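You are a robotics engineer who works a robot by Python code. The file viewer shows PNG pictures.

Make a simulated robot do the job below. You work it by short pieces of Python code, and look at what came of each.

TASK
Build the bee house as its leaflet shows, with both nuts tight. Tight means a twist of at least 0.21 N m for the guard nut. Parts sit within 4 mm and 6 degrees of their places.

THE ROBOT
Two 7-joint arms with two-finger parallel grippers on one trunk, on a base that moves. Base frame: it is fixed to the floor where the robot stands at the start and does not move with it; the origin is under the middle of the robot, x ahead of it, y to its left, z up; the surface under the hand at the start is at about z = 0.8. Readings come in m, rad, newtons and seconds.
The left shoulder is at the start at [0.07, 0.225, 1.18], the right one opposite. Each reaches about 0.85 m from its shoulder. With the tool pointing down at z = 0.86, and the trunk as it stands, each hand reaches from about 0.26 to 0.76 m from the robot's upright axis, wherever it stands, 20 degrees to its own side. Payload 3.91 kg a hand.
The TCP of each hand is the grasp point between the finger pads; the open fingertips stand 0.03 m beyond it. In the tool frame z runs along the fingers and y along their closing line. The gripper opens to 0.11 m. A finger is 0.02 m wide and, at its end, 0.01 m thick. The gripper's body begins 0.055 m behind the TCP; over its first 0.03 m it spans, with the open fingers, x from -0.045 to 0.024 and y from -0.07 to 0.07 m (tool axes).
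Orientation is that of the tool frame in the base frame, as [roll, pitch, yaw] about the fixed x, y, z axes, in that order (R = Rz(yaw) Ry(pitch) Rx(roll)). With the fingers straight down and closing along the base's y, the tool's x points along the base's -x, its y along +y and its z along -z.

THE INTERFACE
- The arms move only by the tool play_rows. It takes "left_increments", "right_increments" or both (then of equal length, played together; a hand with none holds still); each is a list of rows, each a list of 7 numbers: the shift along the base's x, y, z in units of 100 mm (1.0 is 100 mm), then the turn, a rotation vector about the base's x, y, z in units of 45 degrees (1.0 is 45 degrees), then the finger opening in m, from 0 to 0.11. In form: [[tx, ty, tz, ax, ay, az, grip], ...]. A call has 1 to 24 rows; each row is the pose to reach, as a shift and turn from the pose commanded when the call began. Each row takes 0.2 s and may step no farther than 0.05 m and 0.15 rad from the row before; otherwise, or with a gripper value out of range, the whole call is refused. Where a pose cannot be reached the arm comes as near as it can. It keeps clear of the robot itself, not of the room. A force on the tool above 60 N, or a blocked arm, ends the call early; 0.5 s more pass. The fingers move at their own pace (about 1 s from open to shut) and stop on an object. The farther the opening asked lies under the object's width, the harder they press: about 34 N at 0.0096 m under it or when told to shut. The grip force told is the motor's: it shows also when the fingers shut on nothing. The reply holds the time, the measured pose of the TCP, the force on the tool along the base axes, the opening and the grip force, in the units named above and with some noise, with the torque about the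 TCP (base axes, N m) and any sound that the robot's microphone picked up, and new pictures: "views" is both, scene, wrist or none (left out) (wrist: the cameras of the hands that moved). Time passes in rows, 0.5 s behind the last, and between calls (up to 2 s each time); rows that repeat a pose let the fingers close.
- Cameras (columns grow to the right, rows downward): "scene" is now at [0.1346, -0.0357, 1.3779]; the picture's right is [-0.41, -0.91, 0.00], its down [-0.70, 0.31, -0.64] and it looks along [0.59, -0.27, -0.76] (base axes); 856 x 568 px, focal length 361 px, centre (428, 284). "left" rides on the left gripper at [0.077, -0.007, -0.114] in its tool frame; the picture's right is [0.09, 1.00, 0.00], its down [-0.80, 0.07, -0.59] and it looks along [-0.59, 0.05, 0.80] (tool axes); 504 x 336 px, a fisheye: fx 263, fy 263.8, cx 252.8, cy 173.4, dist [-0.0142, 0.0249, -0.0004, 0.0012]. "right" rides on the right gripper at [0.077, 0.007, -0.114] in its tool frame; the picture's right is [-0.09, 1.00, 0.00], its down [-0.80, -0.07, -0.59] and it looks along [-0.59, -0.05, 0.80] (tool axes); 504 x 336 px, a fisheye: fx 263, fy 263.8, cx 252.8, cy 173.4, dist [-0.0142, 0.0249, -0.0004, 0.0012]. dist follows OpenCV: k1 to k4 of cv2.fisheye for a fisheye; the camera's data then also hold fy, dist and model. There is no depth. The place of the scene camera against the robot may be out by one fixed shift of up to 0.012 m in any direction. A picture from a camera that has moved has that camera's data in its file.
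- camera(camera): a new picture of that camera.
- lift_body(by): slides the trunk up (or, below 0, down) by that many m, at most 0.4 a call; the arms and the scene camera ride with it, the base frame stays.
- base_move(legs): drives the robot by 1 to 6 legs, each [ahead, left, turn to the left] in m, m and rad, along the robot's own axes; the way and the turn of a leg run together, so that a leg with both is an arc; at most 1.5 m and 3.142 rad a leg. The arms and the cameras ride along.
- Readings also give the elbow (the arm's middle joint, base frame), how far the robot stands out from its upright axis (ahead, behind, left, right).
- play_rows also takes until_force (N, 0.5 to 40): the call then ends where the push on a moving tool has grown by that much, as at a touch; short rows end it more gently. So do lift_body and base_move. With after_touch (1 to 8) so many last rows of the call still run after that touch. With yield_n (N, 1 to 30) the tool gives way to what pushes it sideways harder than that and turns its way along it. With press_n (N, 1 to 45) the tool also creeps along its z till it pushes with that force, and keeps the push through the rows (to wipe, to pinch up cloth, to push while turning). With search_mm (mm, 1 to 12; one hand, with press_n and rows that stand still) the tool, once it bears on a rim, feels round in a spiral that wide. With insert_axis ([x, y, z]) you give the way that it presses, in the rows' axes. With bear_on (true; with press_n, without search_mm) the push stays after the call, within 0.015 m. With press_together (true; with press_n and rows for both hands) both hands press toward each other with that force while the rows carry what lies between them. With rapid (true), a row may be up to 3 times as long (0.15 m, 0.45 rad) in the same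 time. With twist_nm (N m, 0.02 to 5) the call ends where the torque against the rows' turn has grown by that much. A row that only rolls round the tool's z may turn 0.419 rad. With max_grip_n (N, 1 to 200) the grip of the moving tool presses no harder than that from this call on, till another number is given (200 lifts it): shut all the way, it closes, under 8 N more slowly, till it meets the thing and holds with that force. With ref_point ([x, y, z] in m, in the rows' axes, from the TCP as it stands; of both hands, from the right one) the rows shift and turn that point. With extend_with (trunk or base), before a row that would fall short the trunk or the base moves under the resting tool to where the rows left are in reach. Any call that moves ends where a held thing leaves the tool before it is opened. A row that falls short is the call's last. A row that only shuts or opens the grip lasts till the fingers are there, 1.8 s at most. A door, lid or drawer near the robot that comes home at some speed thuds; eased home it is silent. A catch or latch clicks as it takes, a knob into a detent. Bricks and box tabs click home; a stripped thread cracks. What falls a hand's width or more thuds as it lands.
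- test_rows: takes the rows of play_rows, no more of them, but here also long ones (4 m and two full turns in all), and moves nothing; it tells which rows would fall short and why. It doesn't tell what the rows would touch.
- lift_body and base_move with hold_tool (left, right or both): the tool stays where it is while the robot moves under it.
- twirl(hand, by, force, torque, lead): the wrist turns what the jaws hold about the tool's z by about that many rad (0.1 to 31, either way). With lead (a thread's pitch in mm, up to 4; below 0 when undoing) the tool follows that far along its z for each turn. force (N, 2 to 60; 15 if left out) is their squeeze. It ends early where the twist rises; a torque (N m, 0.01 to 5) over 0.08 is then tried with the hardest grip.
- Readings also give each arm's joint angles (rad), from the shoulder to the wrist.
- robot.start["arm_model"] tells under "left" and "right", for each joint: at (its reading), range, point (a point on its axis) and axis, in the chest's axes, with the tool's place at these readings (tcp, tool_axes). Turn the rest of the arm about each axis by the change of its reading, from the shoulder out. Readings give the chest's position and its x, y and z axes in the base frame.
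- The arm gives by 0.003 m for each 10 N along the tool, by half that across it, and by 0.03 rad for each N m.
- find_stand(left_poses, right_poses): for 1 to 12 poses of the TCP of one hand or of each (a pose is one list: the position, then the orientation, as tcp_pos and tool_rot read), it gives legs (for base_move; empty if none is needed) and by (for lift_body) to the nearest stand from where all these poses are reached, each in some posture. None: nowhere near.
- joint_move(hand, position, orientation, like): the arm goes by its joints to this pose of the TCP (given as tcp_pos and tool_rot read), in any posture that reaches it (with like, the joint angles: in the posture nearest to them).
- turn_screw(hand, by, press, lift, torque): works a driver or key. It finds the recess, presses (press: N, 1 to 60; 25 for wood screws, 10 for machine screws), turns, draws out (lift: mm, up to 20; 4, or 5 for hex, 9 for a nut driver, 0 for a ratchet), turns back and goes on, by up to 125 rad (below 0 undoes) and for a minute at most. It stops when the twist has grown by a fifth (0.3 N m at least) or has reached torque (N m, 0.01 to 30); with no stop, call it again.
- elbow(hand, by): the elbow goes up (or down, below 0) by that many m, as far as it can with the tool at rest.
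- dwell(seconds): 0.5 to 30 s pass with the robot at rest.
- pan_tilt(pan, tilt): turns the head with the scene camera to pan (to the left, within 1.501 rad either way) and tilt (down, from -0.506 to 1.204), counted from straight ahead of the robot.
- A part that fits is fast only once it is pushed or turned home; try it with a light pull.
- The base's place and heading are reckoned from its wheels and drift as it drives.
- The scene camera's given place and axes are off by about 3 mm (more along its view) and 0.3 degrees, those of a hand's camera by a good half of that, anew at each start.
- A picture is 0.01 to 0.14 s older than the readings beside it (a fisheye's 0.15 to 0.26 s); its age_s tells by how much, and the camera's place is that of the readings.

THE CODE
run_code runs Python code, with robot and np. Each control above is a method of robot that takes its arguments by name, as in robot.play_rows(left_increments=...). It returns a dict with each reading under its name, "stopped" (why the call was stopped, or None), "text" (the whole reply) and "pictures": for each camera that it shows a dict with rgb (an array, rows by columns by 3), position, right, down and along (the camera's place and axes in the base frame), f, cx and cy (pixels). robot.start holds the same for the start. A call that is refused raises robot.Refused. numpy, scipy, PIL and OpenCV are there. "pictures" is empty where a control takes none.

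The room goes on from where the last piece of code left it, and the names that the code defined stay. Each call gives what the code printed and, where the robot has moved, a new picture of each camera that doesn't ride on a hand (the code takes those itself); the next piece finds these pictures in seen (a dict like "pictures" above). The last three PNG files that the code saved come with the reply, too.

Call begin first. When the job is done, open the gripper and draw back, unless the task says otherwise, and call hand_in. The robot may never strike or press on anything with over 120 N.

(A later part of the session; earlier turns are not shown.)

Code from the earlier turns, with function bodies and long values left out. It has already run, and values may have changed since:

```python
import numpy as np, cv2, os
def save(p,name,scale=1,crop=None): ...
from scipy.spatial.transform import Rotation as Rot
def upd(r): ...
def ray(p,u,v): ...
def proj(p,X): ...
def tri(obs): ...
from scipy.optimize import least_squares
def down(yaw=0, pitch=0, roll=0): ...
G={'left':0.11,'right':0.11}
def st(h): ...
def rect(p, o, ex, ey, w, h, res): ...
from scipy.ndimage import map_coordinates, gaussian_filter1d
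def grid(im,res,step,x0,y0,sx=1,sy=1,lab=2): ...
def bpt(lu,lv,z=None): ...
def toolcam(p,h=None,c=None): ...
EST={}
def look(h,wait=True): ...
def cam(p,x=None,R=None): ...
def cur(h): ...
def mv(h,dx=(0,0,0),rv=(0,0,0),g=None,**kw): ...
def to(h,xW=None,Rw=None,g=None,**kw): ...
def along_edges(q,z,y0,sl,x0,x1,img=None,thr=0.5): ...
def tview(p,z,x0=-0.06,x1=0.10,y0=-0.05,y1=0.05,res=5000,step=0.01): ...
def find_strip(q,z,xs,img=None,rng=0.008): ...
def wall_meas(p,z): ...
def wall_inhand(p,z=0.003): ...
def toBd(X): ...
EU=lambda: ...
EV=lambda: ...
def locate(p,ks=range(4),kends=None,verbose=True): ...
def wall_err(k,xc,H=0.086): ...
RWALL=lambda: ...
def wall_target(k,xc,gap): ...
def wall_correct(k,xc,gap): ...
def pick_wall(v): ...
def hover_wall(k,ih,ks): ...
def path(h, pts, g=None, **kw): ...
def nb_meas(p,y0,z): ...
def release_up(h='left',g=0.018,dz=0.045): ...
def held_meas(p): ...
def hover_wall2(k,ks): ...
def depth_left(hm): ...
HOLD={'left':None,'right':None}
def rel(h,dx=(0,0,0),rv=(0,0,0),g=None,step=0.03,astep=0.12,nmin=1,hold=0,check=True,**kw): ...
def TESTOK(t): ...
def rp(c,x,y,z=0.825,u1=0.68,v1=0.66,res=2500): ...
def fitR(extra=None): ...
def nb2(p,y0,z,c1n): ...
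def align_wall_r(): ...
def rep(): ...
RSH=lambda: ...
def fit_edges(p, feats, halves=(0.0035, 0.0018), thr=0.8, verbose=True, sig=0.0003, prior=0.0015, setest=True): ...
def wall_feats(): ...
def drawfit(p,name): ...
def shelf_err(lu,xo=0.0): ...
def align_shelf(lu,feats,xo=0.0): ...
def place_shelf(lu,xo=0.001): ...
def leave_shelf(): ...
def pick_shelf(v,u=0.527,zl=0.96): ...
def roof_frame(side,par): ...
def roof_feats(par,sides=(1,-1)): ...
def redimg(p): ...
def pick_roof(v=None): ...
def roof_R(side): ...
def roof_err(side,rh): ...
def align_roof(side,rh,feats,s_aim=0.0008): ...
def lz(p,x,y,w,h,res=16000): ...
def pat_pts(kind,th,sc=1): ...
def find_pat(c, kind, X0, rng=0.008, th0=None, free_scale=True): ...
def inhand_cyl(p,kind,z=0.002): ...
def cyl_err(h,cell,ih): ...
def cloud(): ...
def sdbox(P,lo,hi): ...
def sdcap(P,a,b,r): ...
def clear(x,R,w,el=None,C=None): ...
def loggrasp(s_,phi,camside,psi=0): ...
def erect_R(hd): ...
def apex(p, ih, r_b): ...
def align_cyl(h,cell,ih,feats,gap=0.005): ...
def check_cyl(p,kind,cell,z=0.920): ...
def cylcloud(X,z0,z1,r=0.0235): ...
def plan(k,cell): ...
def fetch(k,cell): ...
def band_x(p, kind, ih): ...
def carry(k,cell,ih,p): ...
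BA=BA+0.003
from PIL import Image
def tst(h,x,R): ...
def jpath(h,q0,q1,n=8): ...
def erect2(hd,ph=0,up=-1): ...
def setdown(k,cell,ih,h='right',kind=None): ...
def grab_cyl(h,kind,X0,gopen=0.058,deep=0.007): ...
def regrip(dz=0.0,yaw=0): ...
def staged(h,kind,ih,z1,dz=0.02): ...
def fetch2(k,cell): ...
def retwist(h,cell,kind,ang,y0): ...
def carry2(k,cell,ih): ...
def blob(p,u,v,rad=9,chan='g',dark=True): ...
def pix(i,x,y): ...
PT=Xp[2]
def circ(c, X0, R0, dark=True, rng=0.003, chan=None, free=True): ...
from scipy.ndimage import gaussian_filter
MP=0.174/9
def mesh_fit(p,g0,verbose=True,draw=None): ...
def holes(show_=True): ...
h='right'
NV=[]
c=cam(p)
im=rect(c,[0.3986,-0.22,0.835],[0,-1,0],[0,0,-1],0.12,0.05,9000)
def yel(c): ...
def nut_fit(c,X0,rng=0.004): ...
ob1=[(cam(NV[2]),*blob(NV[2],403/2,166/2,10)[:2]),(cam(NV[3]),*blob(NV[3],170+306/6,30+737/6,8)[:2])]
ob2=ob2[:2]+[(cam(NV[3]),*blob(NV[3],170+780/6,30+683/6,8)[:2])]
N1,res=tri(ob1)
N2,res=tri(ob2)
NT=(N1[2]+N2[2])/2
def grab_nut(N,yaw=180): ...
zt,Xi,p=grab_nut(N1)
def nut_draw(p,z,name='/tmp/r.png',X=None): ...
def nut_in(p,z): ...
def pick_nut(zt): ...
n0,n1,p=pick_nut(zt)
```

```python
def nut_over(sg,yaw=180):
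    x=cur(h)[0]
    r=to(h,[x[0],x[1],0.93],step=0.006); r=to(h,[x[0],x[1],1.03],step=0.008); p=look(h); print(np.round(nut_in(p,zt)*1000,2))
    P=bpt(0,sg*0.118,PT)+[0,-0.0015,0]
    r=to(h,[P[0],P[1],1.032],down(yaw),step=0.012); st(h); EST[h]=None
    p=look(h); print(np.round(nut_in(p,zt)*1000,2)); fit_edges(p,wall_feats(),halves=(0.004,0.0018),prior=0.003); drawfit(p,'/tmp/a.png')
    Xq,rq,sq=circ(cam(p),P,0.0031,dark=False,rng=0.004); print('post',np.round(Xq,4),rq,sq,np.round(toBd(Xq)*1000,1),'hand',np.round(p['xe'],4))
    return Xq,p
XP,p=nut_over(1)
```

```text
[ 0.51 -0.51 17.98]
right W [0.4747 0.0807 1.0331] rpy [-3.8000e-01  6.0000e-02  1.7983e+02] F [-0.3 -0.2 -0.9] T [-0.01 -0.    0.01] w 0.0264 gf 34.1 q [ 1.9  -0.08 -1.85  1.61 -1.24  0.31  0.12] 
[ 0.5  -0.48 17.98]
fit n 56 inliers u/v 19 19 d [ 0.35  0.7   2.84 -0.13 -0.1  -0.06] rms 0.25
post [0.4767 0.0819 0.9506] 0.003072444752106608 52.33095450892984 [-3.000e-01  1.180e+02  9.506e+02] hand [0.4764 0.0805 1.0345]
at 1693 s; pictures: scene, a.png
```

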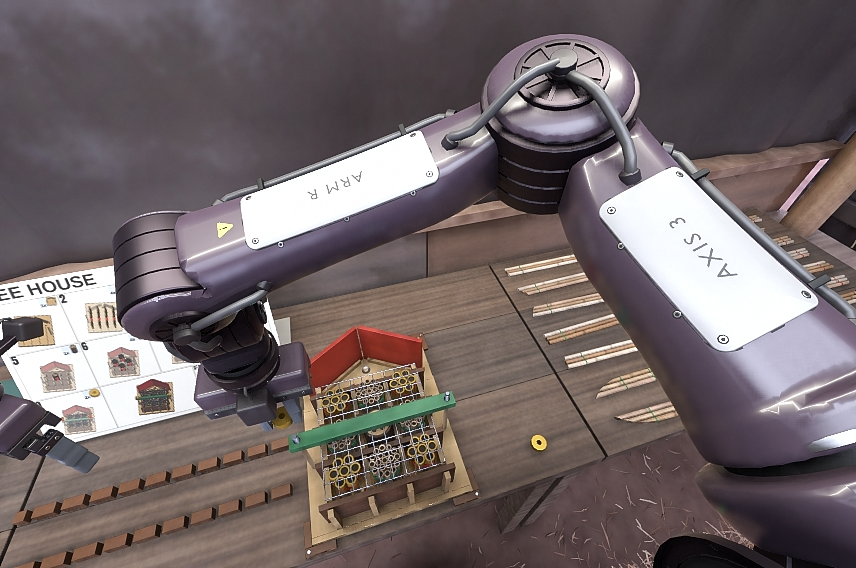

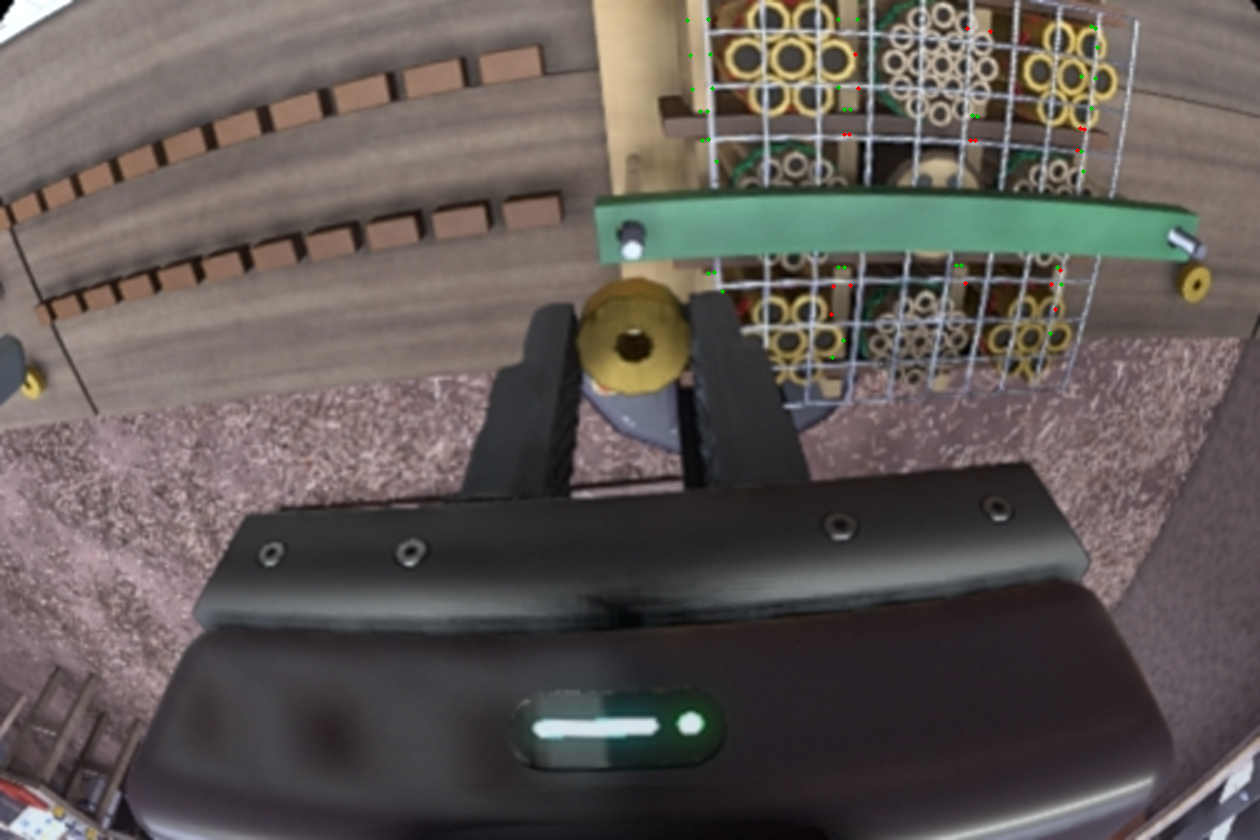

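```python
def gpose(p,g0=None,verbose=True,mask=(178,328,106)):
    # guard pose (R,t) in the tool frame from its mesh wires
    q=toolcam(p); a=np.asarray(p['rgb']).astype(float); I=gaussian_filter(a[...,2],0.5)
    if g0 is None:
        Ri=p['Re'].inv(); R0_=Ri*down(90+np.degrees(BA)); t0=Ri.apply(bpt(0,0,0.922)-p['xe'])
    else: R0_,t0=g0
    pts=[]
    for k in range(10):
        w=-0.087+k*MP
        for j in range(9):
            for fr in [0.3,0.5,0.7]:
                s_=-0.087+(j+fr)*MP; pts.append((w,s_,0,1,0)); pts.append((s_,w,0,0,1))
    pts=np.array(pts); g=np.r_[t0,0,0,0]
    RR=lambda g: Rot.from_rotvec(g[3:])*R0_
    T=lambda g,P: RR(g).apply(P)+g[:3]
    uv=proj(q,T(g,pts[:,:3])); o=R0_.inv().apply(q['position']-t0); ytop=pts[:,1]+(o[1]-pts[:,1])*(-0.015/o[2])
    ok=(np.abs(pts[:,1])>0.014)&(np.abs(ytop)>0.014)&(uv[:,1]>4)&(uv[:,1]<180)&(uv[:,0]>20)&(uv[:,0]<484)&~((uv[:,0]>mask[0])&(uv[:,0]<mask[1])&(uv[:,1]>mask[2]))
    pts=pts[ok]
    for half in [0.004,0.002,0.0018]:
        ts=np.arange(-half,half+1e-9,0.0001); ob=[]
        for P in pts:
            n=np.array([P[3],P[4],0]); t=np.array([P[4],P[3],0]); pr=0
            for dt in [-0.003,-0.0015,0,0.0015,0.003]:
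                uv=proj(q,T(g,P[:3]+ts[:,None]*n+dt*t)); pr=pr+map_coordinates(I,[uv[:,1],uv[:,0]],order=3,prefilter=False)/5
            k=pr.argmax()
            if 3<k<len(ts)-4 and pr[k]-max(pr[0],pr[-1])>15: ob.append(np.r_[P,proj(q,T(g,(P[:3]+ts[k]*n)[None]))[0]])
        ob=np.array(ob); D=np.array([ray(q,u,v) for u,v in ob[:,5:]])
        def f(g):
            Ri=RR(g).inv(); o=Ri.apply(q['position']-g[:3]); d=Ri.apply(D); X=o+d*(-o[2]/d[:,2])[:,None]
            return np.r_[((X-ob[:,:3])[:,:2]*ob[:,3:5]).sum(1)/0.0002,g[3:5]/0.002]
        s=least_squares(f,g,loss='cauchy',x_scale=0.001); g=s.x
    if verbose: print('mesh n',len(ob),'of',len(pts),'dpos',np.round((g[:3]-t0)*1000,2),'rot mrad',np.round(g[3:]*1000,1),'rms',round(np.std(s.fun[np.abs(s.fun)<2.5])*0.2,2))
    return RR(g),g[:3]
def gcam(p,gp):
    q=toolcam(p); Ri=gp[0].inv(); q['position']=Ri.apply(q['position']-gp[1])
    for k in ['right','down','along']: q[k]=Ri.apply(q[k])
    return q
PG={}
gp=gpose(p); qg=gcam(p,gp)
for z in [-0.0275,-0.0285,-0.0295]:
    print(z,[np.round(circ(qg,np.array([sx,0,z]),0.0031,dark=False,rng=0.003)[0]*1000,2) for sx in [-0.118,0.118]])
pA=p; gA=gp
r=to(h,None,down(225)); EST[h]=None; p=look(h); gp=gpose(p); qg2=gcam(p,gp); save(p,'/tmp/r.png',2.5)
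for z in [-0.0275,-0.0285,-0.0295]:
    print(z,np.round(circ(qg2,np.array([-0.118,0,z]),0.0031,dark=False,rng=0.003)[0]*1000,2))
r=to(h,None,down(135)); EST[h]=None; p=look(h); gp=gpose(p); qg3=gcam(p,gp)
for z in [-0.0275,-0.0285,-0.0295]:
    print(z,np.round(circ(qg3,np.array([-0.118,0,z]),0.0031,dark=False,rng=0.003)[0]*1000,2))
```

```text
mesh n 273 of 348 dpos [ 0.07 -0.55  1.16] rot mrad [-0.5  5.8  2.5] rms 0.15
-0.0275 [array([-117.51,    1.33,  -27.5 ]), array([114.72,  -1.05, -27.5 ])]
-0.0285 [array([-117.47,    0.96,  -28.5 ]), array([113.64,  -1.41, -28.5 ])]
-0.0295 [array([-117.44,    0.58,  -29.5 ]), array([120.42,   0.14, -29.5 ])]
mesh n 155 of 215 dpos [-1.03  0.31  4.9 ] rot mrad [-0.5  1.4  4.6] rms 0.14
-0.0275 [-116.27    1.58  -27.5 ]
-0.0285 [-116.51    1.29  -28.5 ]
-0.0295 [-116.76    1.01  -29.5 ]
mesh n 206 of 221 dpos [ 0.74 -1.2   4.37] rot mrad [0.5 1.7 2.3] rms 0.13
-0.0275 [-118.55    1.13  -27.5 ]
-0.0285 [-118.26    0.89  -28.5 ]
-0.0295 [-117.97    0.64  -29.5 ]
at 1699 s; pictures: scene, r.png
```

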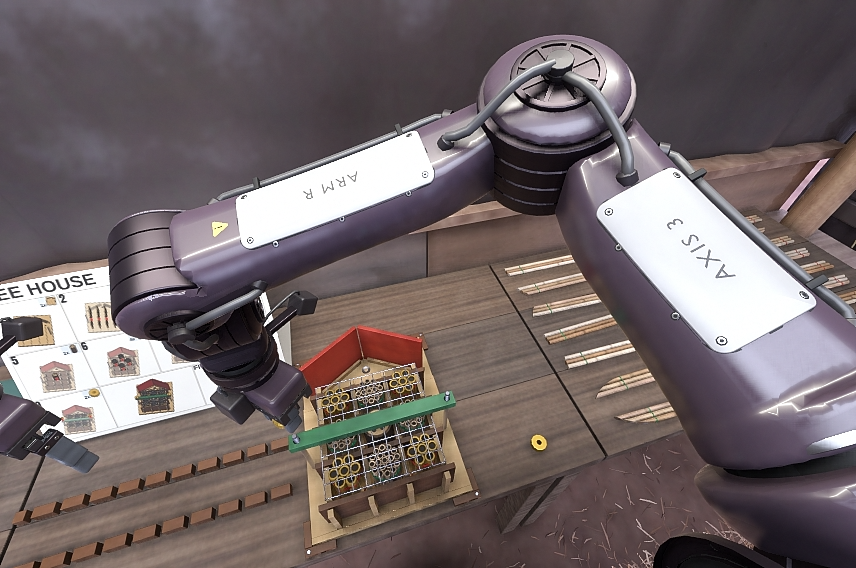

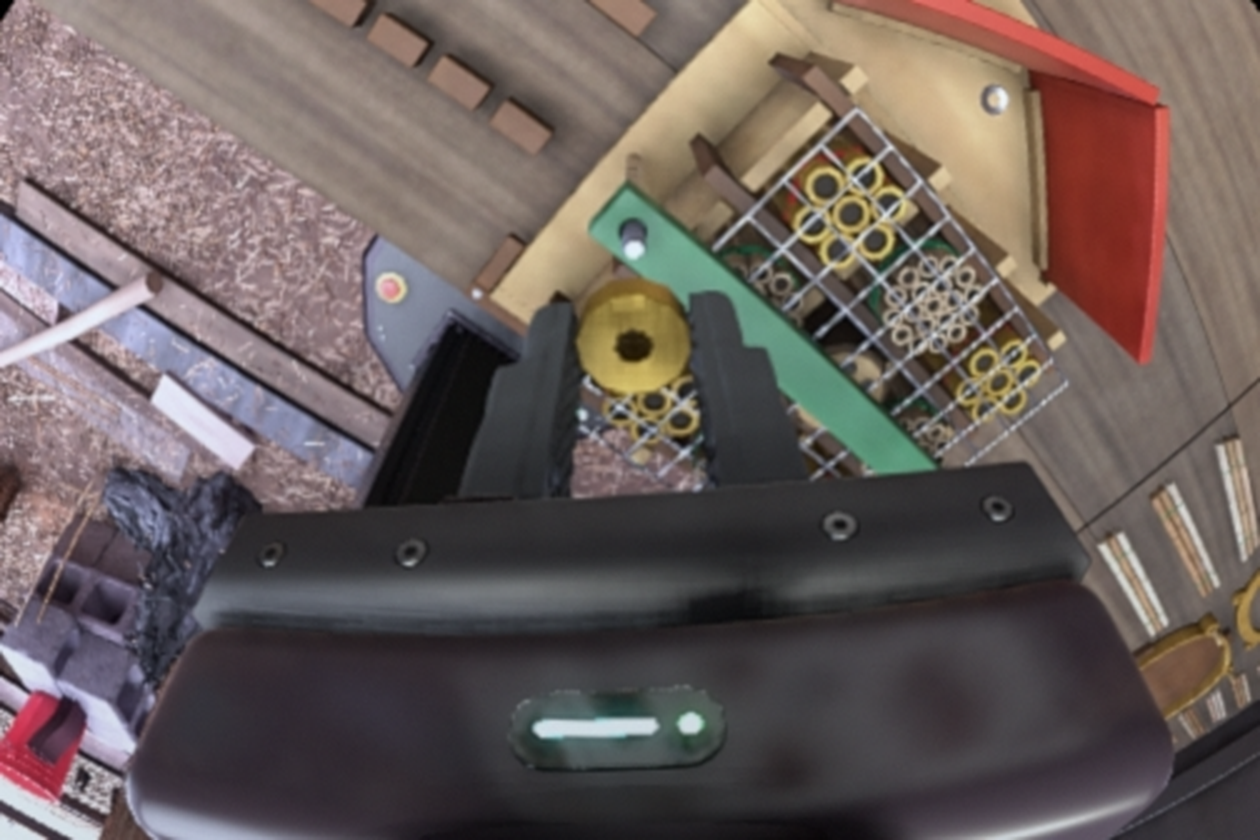

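```python
PG[1]=np.array([-0.1174,0.0001,-0.0313])
def nut_err(sg,nut):
    p=look(h); gp=gpose(p,verbose=False); P=gp[0].apply(PG[sg])+gp[1]; e=P-(nut+[0,0,0.014]); tilt=gp[0].apply([0,0,1])
    print('post-nut (tool) mm',np.round(e*1000,2),'guard normal',np.round(tilt[:2]*1000,1),'z',round(p['xe'][2],4)); return e,p
def nut_align(sg,nut,gap=0.002,tol=0.0004):
    for it in range(6):
        e,p=nut_err(sg,nut)
        if e[2]<gap+0.0015 and np.linalg.norm(e[:2])<tol or it==5: break
        d=p['Re'].apply([e[0]*0.8,e[1]*0.8,0]); d[2]=-min(max(e[2]-gap,0),0.035)
        r=mv(h,d,hold=1,step=0.005)
    return e,p
NUT=np.array([0.00045,-0.00047,0.018])
r=to(h,None,down(225)); e,p=nut_align(1,NUT); st(h); save(p,'/tmp/r.png',2.5)
```

```text
post-nut (tool) mm [ 0.83  0.52 51.8 ] guard normal [4.  8.2] z 1.0322
post-nut (tool) mm [-0.84 -0.58 16.75] guard normal [5.3 8. ] z 0.9979
post-nut (tool) mm [ 0.1  -0.51  1.63] guard normal [3.5 6.9] z 0.9826
post-nut (tool) mm [ 0.07 -0.55  1.65] guard normal [3.7 7. ] z 0.9824
post-nut (tool) mm [-0.45  0.15  1.92] guard normal [4.1 7.3] z 0.983
post-nut (tool) mm [-0.43  0.13  1.98] guard normal [3.9 7.5] z 0.9833
right W [0.4769 0.0807 0.9839] rpy [-4.4000e-01 -1.1000e-01 -1.3548e+02] F [-0.1 -0.7 -0.4] T [ 0.   -0.01  0.03] w 0.0264 gf 34.7 q [ 2.01 -0.19 -2.12  1.62 -0.91  0.4  -0.52]
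at 1710 s; pictures: scene, r.png
```

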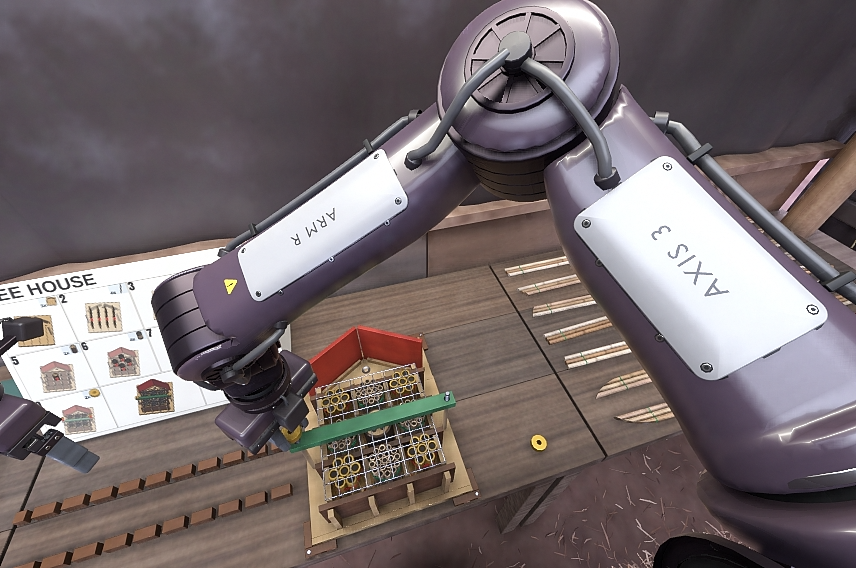

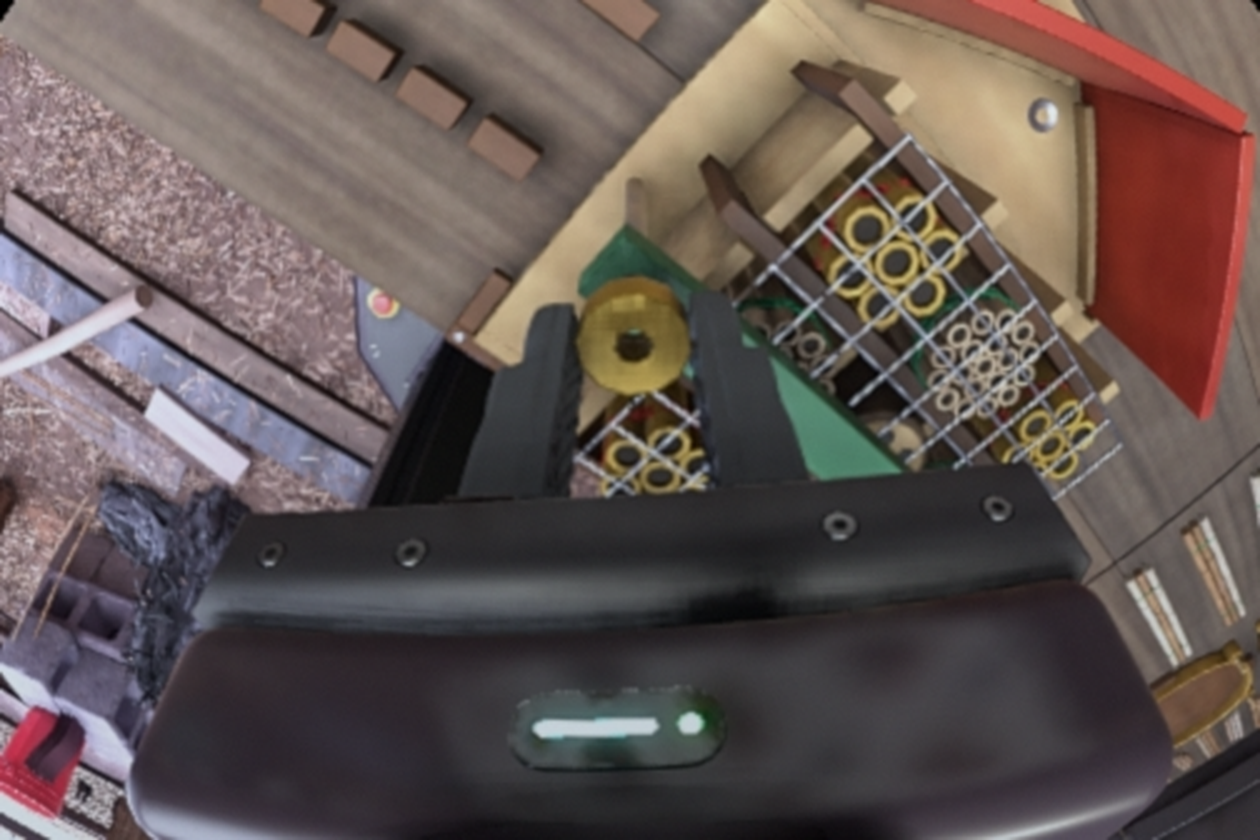

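```python
d=p['Re'].apply([-0.0002,0,0]); r=mv(h,[d[0],d[1],-0.012],step=0.0006,until_force=3); st(h); print([l for l in r['text'].split('\n') if 'sound' in l or 'heard' in l or 'micro' in l])
e,p=nut_err(1,NUT); st(h); print(np.round(nut_in(p,zt)*1000,2))
```

```text
right W [0.4758 0.08   0.979 ] rpy [  -0.26   -0.23 -135.37] F [ 0.2 -1.  -1.2] T [-0.02  0.    0.01] w 0.0264 gf 34.2 q [ 2.   -0.19 -2.12  1.62 -0.91  0.4  -0.52] STOP: stopped in row 7 (right hand): the force on the tool changed by as much as was asked; the commanded pose now lies on the row's line, as far along as the tool got
[]
post-nut (tool) mm [ 0.15  0.68 -0.93] guard normal [3.9 6.2] z 0.9793
right W [0.4758 0.0801 0.9791] rpy [-2.6000e-01 -1.1000e-01 -1.3537e+02] F [ 0.7 -1.5 -0.5] T [-0.03  0.02  0.  ] w 0.0264 gf 34.2 q [ 2.   -0.19 -2.12  1.62 -0.91  0.4  -0.52] 
[ 0.61 -0.39 17.98]
at 1712 s; pictures: scene
```

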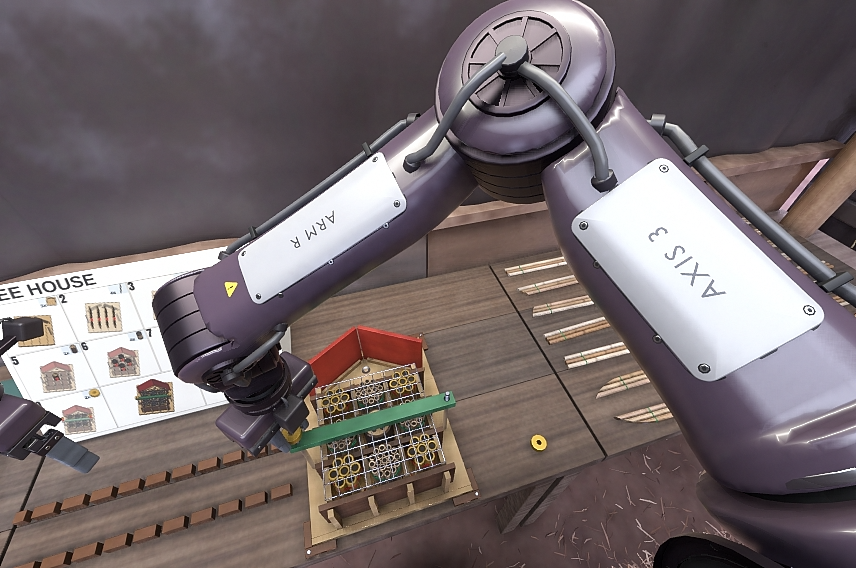

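```python
def turn_rows(ang,step=0.2,**kw):
    n=int(np.ceil(abs(ang)/step)); pts=[(0,0,0,-ang*(i+1)/n) for i in range(n)]
    return path(h,pts,**kw)
r=path(h,[(0,0,0,0)]*6,press_n=4); st(h); print(r['text'][:300]); e,p=nut_err(1,NUT)
r=turn_rows(1.5,0.12,press_n=4,twist_nm=0.12); st(h); print(r['text'][:300]); e,p=nut_err(1,NUT)
if not r['stopped']:
    r=turn_rows(1.3,0.12,press_n=4,twist_nm=0.12); st(h); e,p=nut_err(1,NUT)
save(p,'/tmp/r.png',2.5); print(np.round(nut_in(p,zt)*1000,2))
```

```text
right W [0.4752 0.0802 0.9742] rpy [  -0.32   -0.23 -135.25] F [-1.5 -1.3  0.4] T [-0.03  0.03 -0.02] w 0.0264 gf 33.9 q [ 1.99 -0.2  -2.13  1.61 -0.9   0.39 -0.53] 
t: 1713.9
left_tcp_pos: [0.6691, -0.0085, 1.0195]
left_tool_rot: [-3.138, 0.003, -0.825]
left_contact_force: [0.2, -0.9, -0.7]
left_mean force: [0.0, 0.07, -0.06]
left_ft_torque: [0.01, -0.01, 0.01]
left_grip_width: 0.0901
left_grasp_force: 0.1
left_joint angles: [2.077, 1.215, -2.173, 1.834, -1.408
post-nut (tool) mm [ 0.26 -0.   -6.1 ] guard normal [5.4 6.5] z 0.9742
right W [0.4763 0.0815 0.9692] rpy [ -0.15  -0.23 138.86] F [-3.2  1.6  2.4] T [-0.02 -0.04  0.01] w 0.0261 gf 34.1 q [ 1.75 -0.11 -1.91  1.54 -1.21  0.18  0.8 ] 
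t: 1717.3
left_tcp_pos: [0.6692, -0.0082, 1.0193]
left_tool_rot: [-3.138, 0.003, -0.825]
left_contact_force: [-0.3, -0.1, -0.2]
left_ft_torque: [-0.03, 0.0, 0.02]
left_grip_width: 0.0901
left_grasp_force: 0.0
left_joint angles: [2.077, 1.213, -2.173, 1.833, -1.408, 0.126, -1.517]
left_elbow: [0.4578
post-nut (tool) mm [  0.4   -0.09 -12.35] guard normal [5.1 4.7] z 0.9685
right W [0.4784 0.0822 0.9694] rpy [-2.100e-01 -6.000e-02  6.415e+01] F [1.1 2.3 2.5] T [ 0.12 -0.01  0.04] w 0.026 gf 34.1 q [ 1.58 -0.07 -1.73  1.49 -1.41  0.01  2.01] 
post-nut (tool) mm [  0.4   -0.05 -13.32] guard normal [1.  3.4] z 0.9688
[ 0.38 -0.49 17.98]
at 1721 s; pictures: scene, r.png
```

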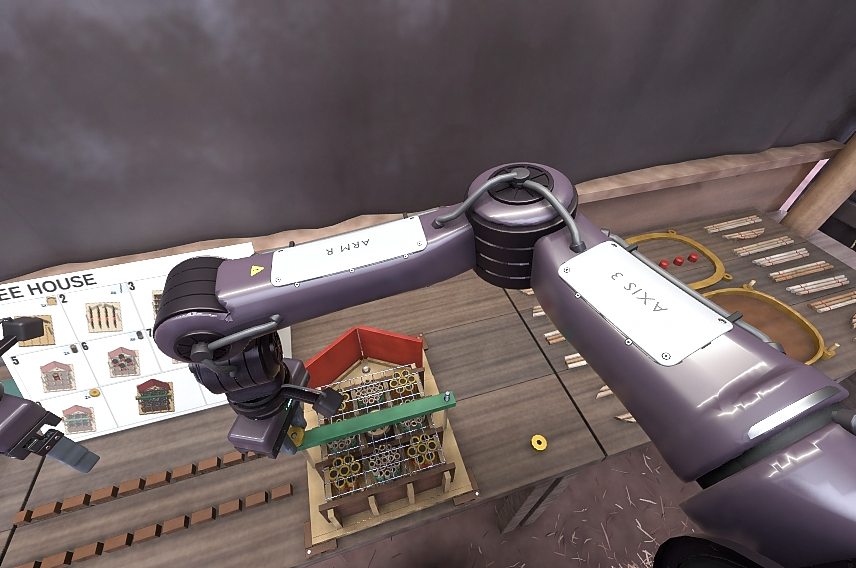

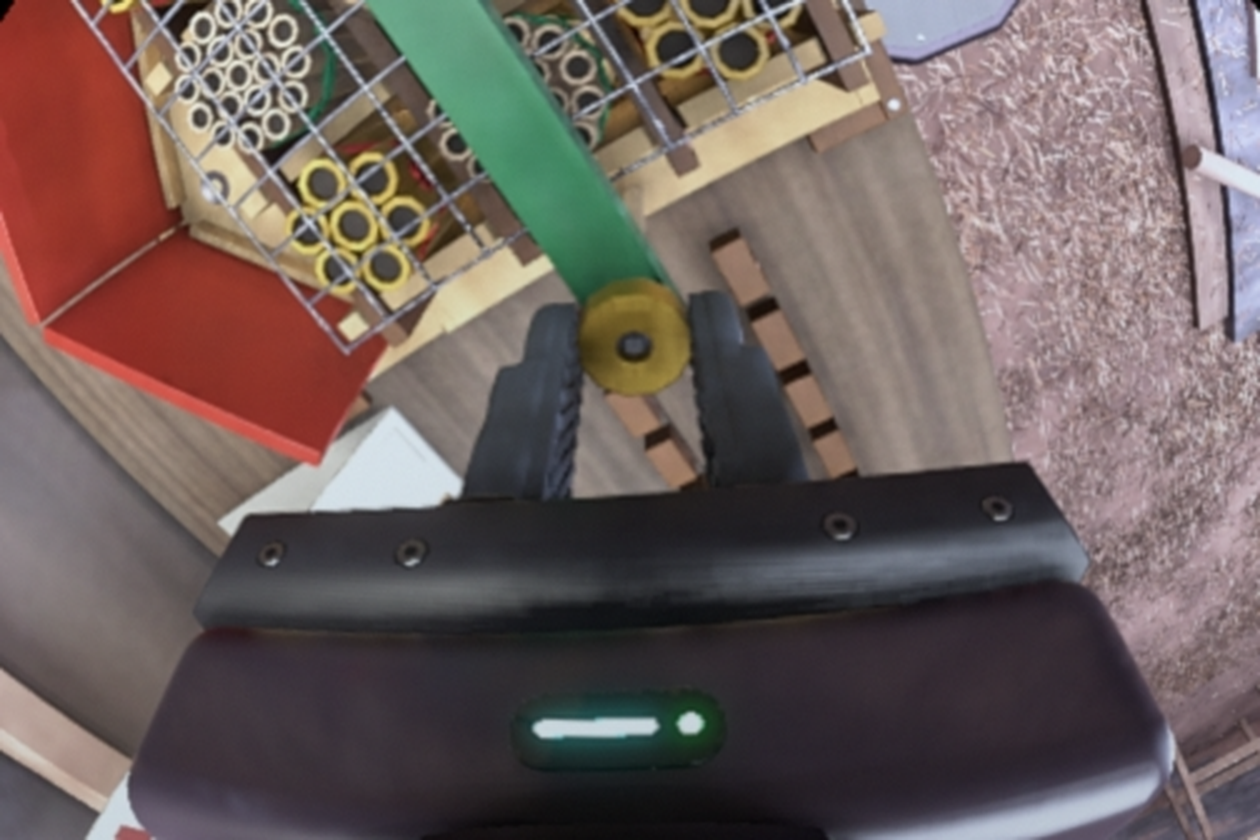

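```python
r=mv(h,[0,0,0.003],step=0.0005,until_force=6); st(h); r=upd(robot.dwell(seconds=1)); st(h); print(r.get('right_mean force'))
e,p=nut_err(1,NUT); print(np.round(nut_in(p,zt)*1000,2)); save(p,'/tmp/r.png',6,crop=(180,70,330,190))
```

```text
right W [0.4783 0.0821 0.9694] rpy [-9.000e-02 -6.000e-02  6.403e+01] F [ 0.5  1.1 -0.9] T [ 0.06  0.01 -0.03] w 0.0259 gf 33.9 q [ 1.61 -0.08 -1.77  1.5  -1.37  0.05  2.03] STOP: stopped in row 5 (right hand): the force on the tool changed by as much as was asked; the commanded pose now lies on the row's line, as far along as the tool got
right W [0.4783 0.0818 0.9694] rpy [ 3.000e-02 -6.000e-02  6.455e+01] F [ 1.2  3.9 -1.4] T [ 0.05 -0.04  0.03] w 0.0259 gf 33.5 q [ 1.61 -0.08 -1.77  1.5  -1.36  0.04  2.02] 
[2.28, 2.67, -1.24]
post-nut (tool) mm [  0.17  -0.06 -13.15] guard normal [3.9 1. ] z 0.9688
[ 0.17 -0.54 17.98]
at 1724 s; pictures: scene, r.png
```

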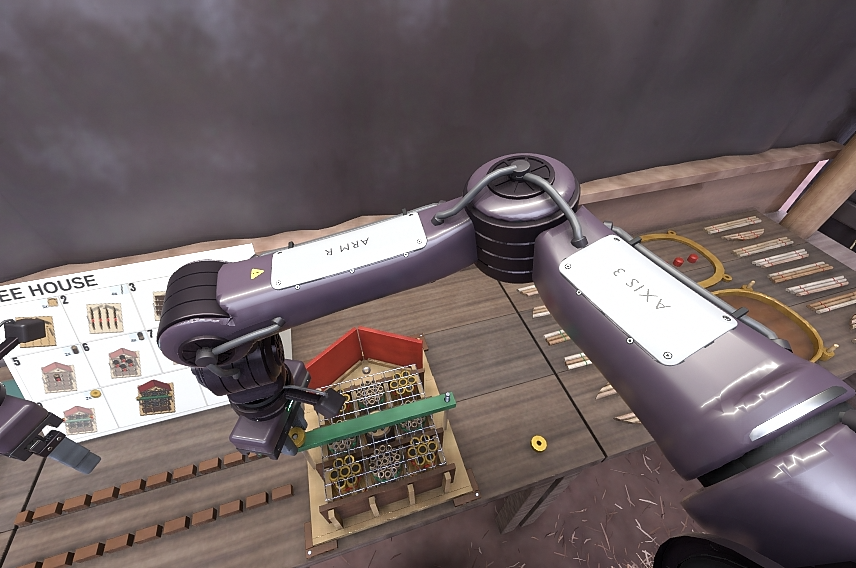

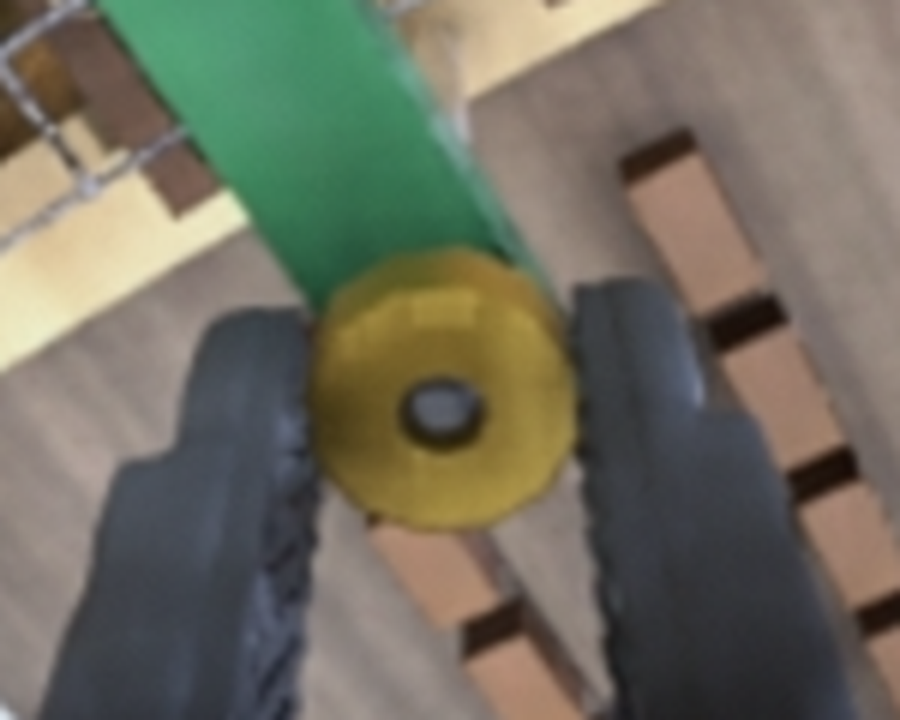

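```python
HOLD[h]=None; r=mv(h,g=0.037,hold=4); EST[h]=None
def recentre(sg,yaw,ztcp):
    x=cur(h)[0]; r=to(h,[x[0],x[1],ztcp],down(yaw),astep=0.14,until_force=4); assert not r['stopped']
    for it in range(4):
        p=look(h); gp=gpose(p,verbose=False); P=gp[0].apply(PG[sg])+gp[1]; e=P-[0,-0.0004,0]; print('post in tool',np.round(P*1000,2),'z',round(p['xe'][2],4))
        if np.linalg.norm(e[:2])<0.0006 or it==3: break
        d=p['Re'].apply([e[0]*0.8,e[1]*0.8,0]); d[2]=0; mv(h,d,hold=1)
    return p,P
p,P=recentre(1,170,0.9705); print(np.round(nut_in(p,P[2])*1000,2))
r=upd(robot.twirl(hand='right',by=4.0,force=15,torque=0.06,lead=1.25)); EST[h]=None; print(r['text']); G[h]=r['right_grip_width']
p=look(h); gp=gpose(p); P=gp[0].apply(PG[1])+gp[1]; print(P*1000,np.round(nut_in(p,P[2])*1000,2)); save(p,'/tmp/r.png',6,crop=(180,70,330,190))
```

```text
post in tool [-1.000e-02 -3.800e-01  1.972e+01] z 0.9696
[-1.33 -0.69 19.72]
t: 1747.2
left_tcp_pos: [0.6693, -0.0084, 1.0193]
left_tool_rot: [-3.138, 0.003, -0.825]
left_contact_force: [0.6, 0.2, 0.4]
left_mean force: [0.14, 0.02, -0.22]
left_ft_torque: [0.01, -0.03, 0.0]
left_grip_width: 0.0901
left_grasp_force: 0.0
left_joint angles: [2.054, 1.22, -2.145, 1.833, -1.417, 0.119, -1.52]
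left_elbow: [0.4572, 0.1821, 1.3298]
right_tcp_pos: [0.5457, -0.2621, 0.9692]
right_tool_rot: [-3.139, -0.003, -1.343]
right_contact_force: [-0.6, -0.5, 0.6]
right_mean force: [0.19, 0.17, 0.23]
right_ft_torque: [-0.01, -0.06, -0.01]
right_grip_width: 0.0415
right_grasp_force: 0.0
right_joint angles: [1.604, -0.075, -1.759, 1.503, -1.381, 0.035, 1.051]
right_elbow: [0.4313, -0.5262, 1.29]
trunk travel left (down, up): [-0.776, 0.164]
robot x, y, heading: [0.1338, -0.2376, -0.301]
stands out: [0.537, 0.265, 0.577, 0.281]
chest position: [0.1415, -0.238, 1.2828]
chest axes: [[0.9548, -0.2972, -0.004], [0.2972, 0.9548, -0.0023], [0.0045, 0.001, 1.0]]
head pan, tilt: [-0.3, 0.799]
fingers rolled: 3.997
strokes: 3
mesh n 158 of 168 dpos [ 0.06 -0.7   4.06] rot mrad [0.4 4.1 4.7] rms 0.1
[-0.31721475 -0.61604069 19.84177923] [-1.16 -0.54 19.84]
at 1748 s; pictures: scene, r.png
```

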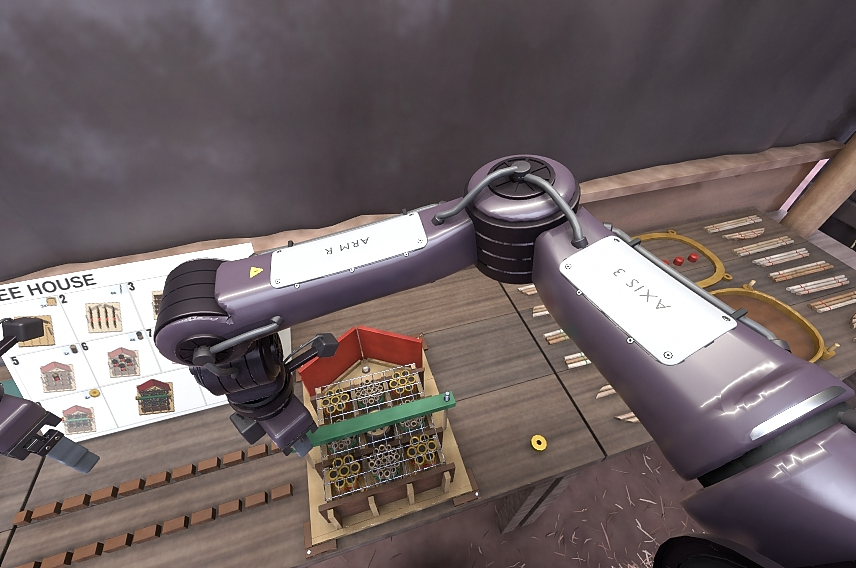

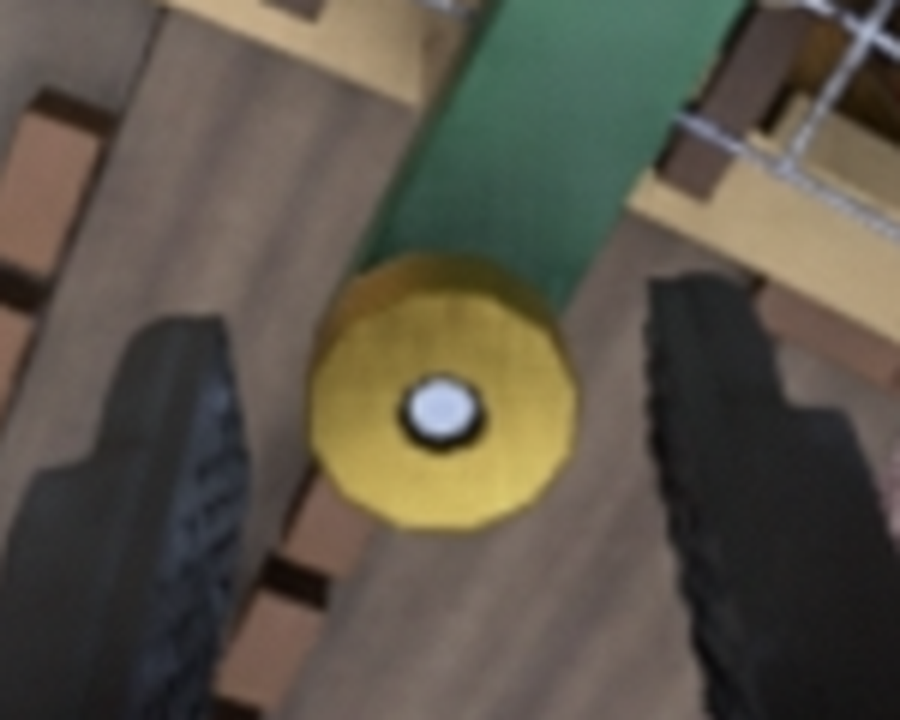

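```python
def tw(sg,by,force,torque):
    r=upd(robot.twirl(hand='right',by=by,force=force,torque=torque,lead=1.25)); EST[h]=None; G[h]=r['right_grip_width']
    t=r['text']; print(t[t.find('head pan'):]); print('stopped:',r['stopped']); st(h)
    p=look(h); gp=gpose(p,verbose=False); P=gp[0].apply(PG[sg])+gp[1]; n=nut_in(p,P[2]); print('post',np.round(P*1000,2),'nut',np.round(n*1000,2),'nut top over post top ~',round((P[0]-n[0])/0.577*1000,2))
    save(p,'/tmp/r.png',6,crop=(180,70,330,190)); return r
r=tw(1,7.0,15,0.06)
```

```text
head pan, tilt: [-0.3, 0.799]
fingers rolled: 6.999
strokes: 4
stopped: None
right W [0.4772 0.0831 0.9694] rpy [-0.61 -0.11 78.59] F [-0.1  0.2 -0.5] T [ 0.01  0.   -0.04] w 0.0406 gf 0.2 q [ 1.52 -0.07 -1.67  1.48 -1.47 -0.06  1.74] 
post [ 0.4  -0.76 18.13] nut [ 0.7  -0.6  18.13] nut top over post top ~ -0.53
at 1777 s; pictures: scene, r.png
```

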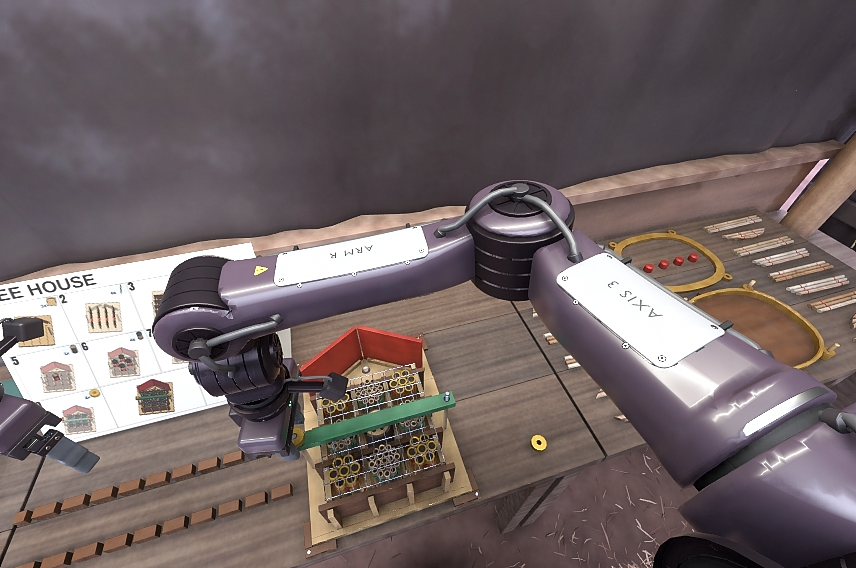

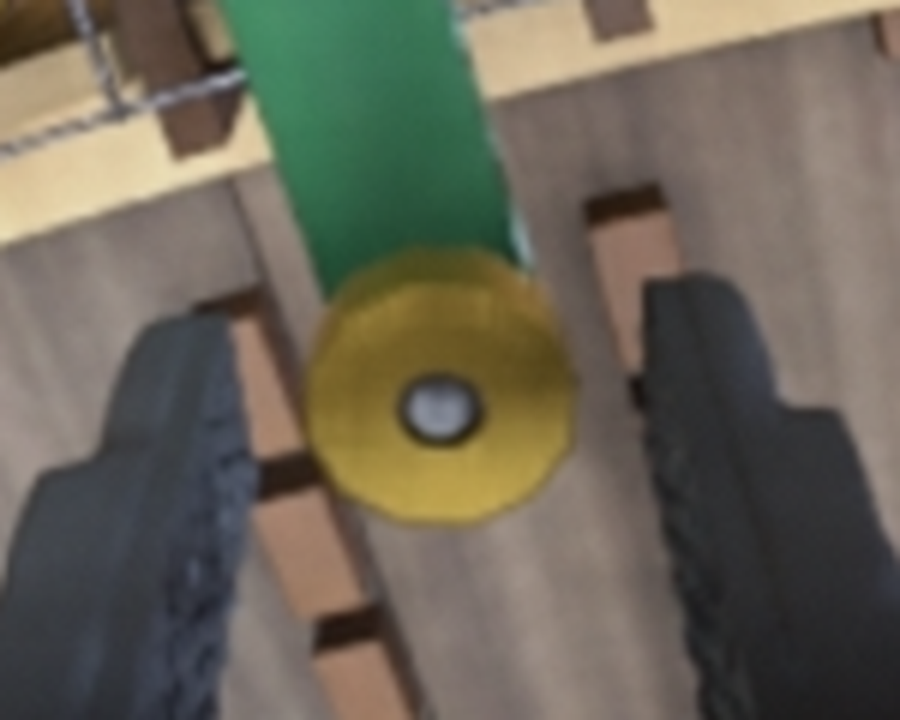

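```python
p,P=recentre(1,200,0.970); st(h)
r=tw(1,6.0,15,0.06)
```

```text
post in tool [ 0.05 -0.41 20.93] z 0.9702
right W [0.4767 0.0811 0.9708] rpy [  -0.26   -0.17 -159.66] F [-0.4 -0.5 -0.1] T [-0.01 -0.01 -0.02] w 0.0406 gf 0.0 q [ 1.9  -0.16 -2.06  1.58 -1.02  0.31 -0.17] 
head pan, tilt: [-0.3, 0.799]
fingers rolled: 6.004
strokes: 3
stopped: None
right W [0.478  0.0807 0.9694] rpy [ 0.26  0.23 36.42] F [-0.1  0.5 -0.4] T [0.01 0.01 0.  ] w 0.0416 gf 0.0 q [ 1.5  -0.07 -1.66  1.46 -1.48 -0.06  2.46] 
post [ 0.36 -0.95 19.23] nut [ 1.48 -0.82 19.23] nut top over post top ~ -1.94
at 1800 s; pictures: scene, r.png
```

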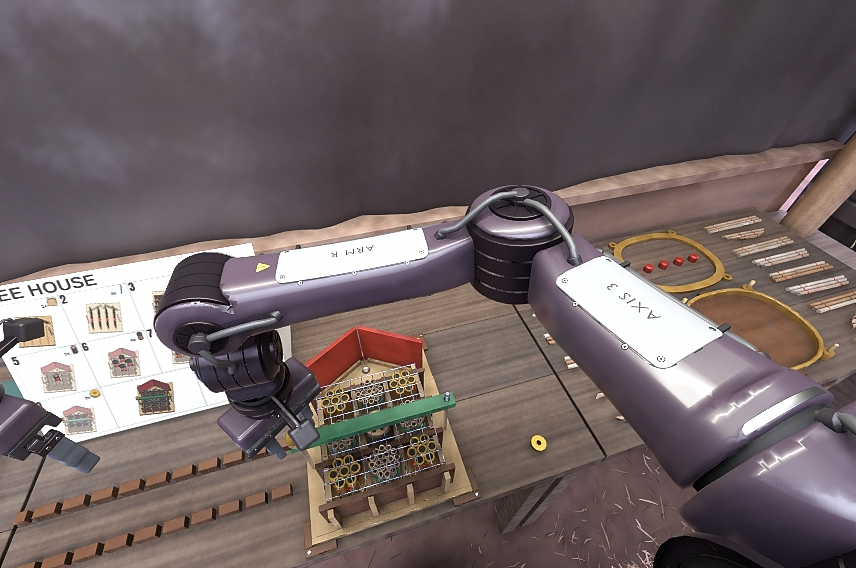

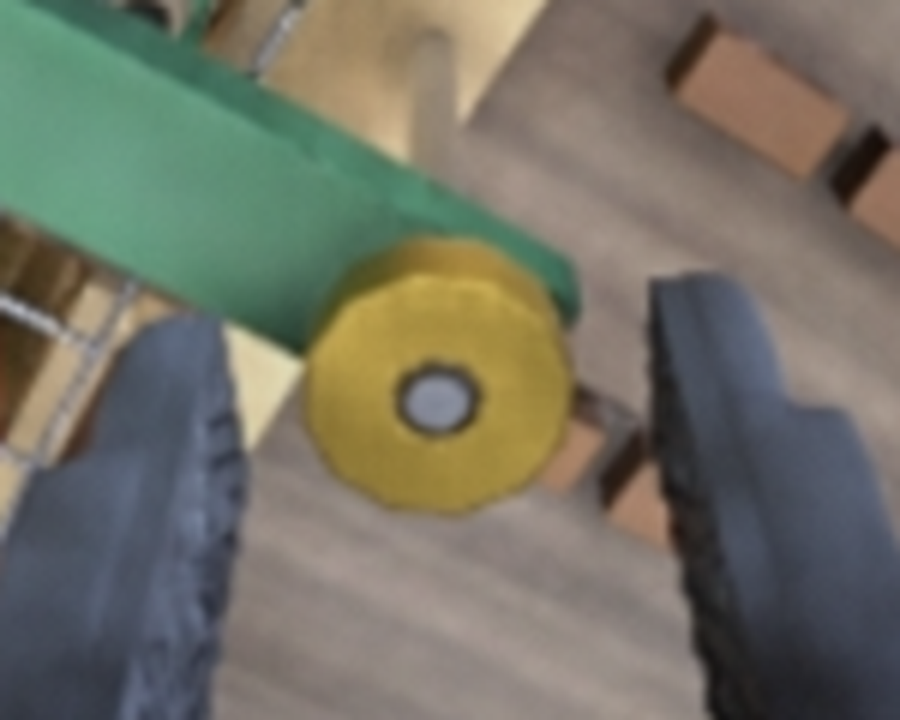

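```python
r=mv(h,[0,0,0.03],step=0.006,until_force=3); assert not r['stopped']
r=mv(h,[0,0,0.025]); r=to(h,None,down(150)); EST[h]=None; p=look(h); gp=gpose(p)
print('normal W',np.round((p['Re']*gp[0]).apply([0,0,-1])*1000,1),'centre',np.round(p['xe']+p['Re'].apply(gp[1]),4))
print('before  ',np.round((pA['Re']*gA[0]).apply([0,0,-1])*1000,1),'centre',np.round(pA['xe']+pA['Re'].apply(gA[1]),4))
save(p,'/tmp/a.png',2.5)
r=to(h,[0.45,-0.27,1.02],down(180),step=0.025); r=to(h,[N2[0],N2[1],0.92],step=0.02)
zt,Xi,p=grab_nut(N2)
```

```text
mesh n 229 of 247 dpos [ 0.84 -0.8   3.02] rot mrad [-0.2  4.1  4.2] rms 0.13
normal W [  -3.4    2.3 1000. ] centre [ 0.4775 -0.0358  0.919 ]
before   [-5.8e+00  5.0e-01  1.0e+03] centre [ 0.4765 -0.0355  0.9208]
[ 0.3996 -0.3092  0.8158] [ 0.3999 -0.3093  0.8158] 13.47 4.38 38 41 [  1.    0.4 -39.9]
[ 0.3991 -0.3094  0.8158] [ 0.3996 -0.3095  0.8158] 13.53 4.48 42 41 [  0.1  -0.3 -38.9]
right W [ 0.3987 -0.3085  0.835 ] rpy [-9.0000e-02  1.1000e-01 -1.7994e+02] F [-0.4  0.8  1.3] T [ 0.02 -0.    0.01] w 0.0416 gf 0.1 q [ 1.48  1.22 -2.15  2.09 -0.99 -0.34 -0.78] 
before closing [np.float64(0.8342575483230892), np.float64(0.8343542746756335), np.float64(0.8343557029599882)] [-0.17  0.92 18.5 ] [ 0.44  1.09 18.5 ] 13.33
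at 1821 s; pictures: scene, a.png
```

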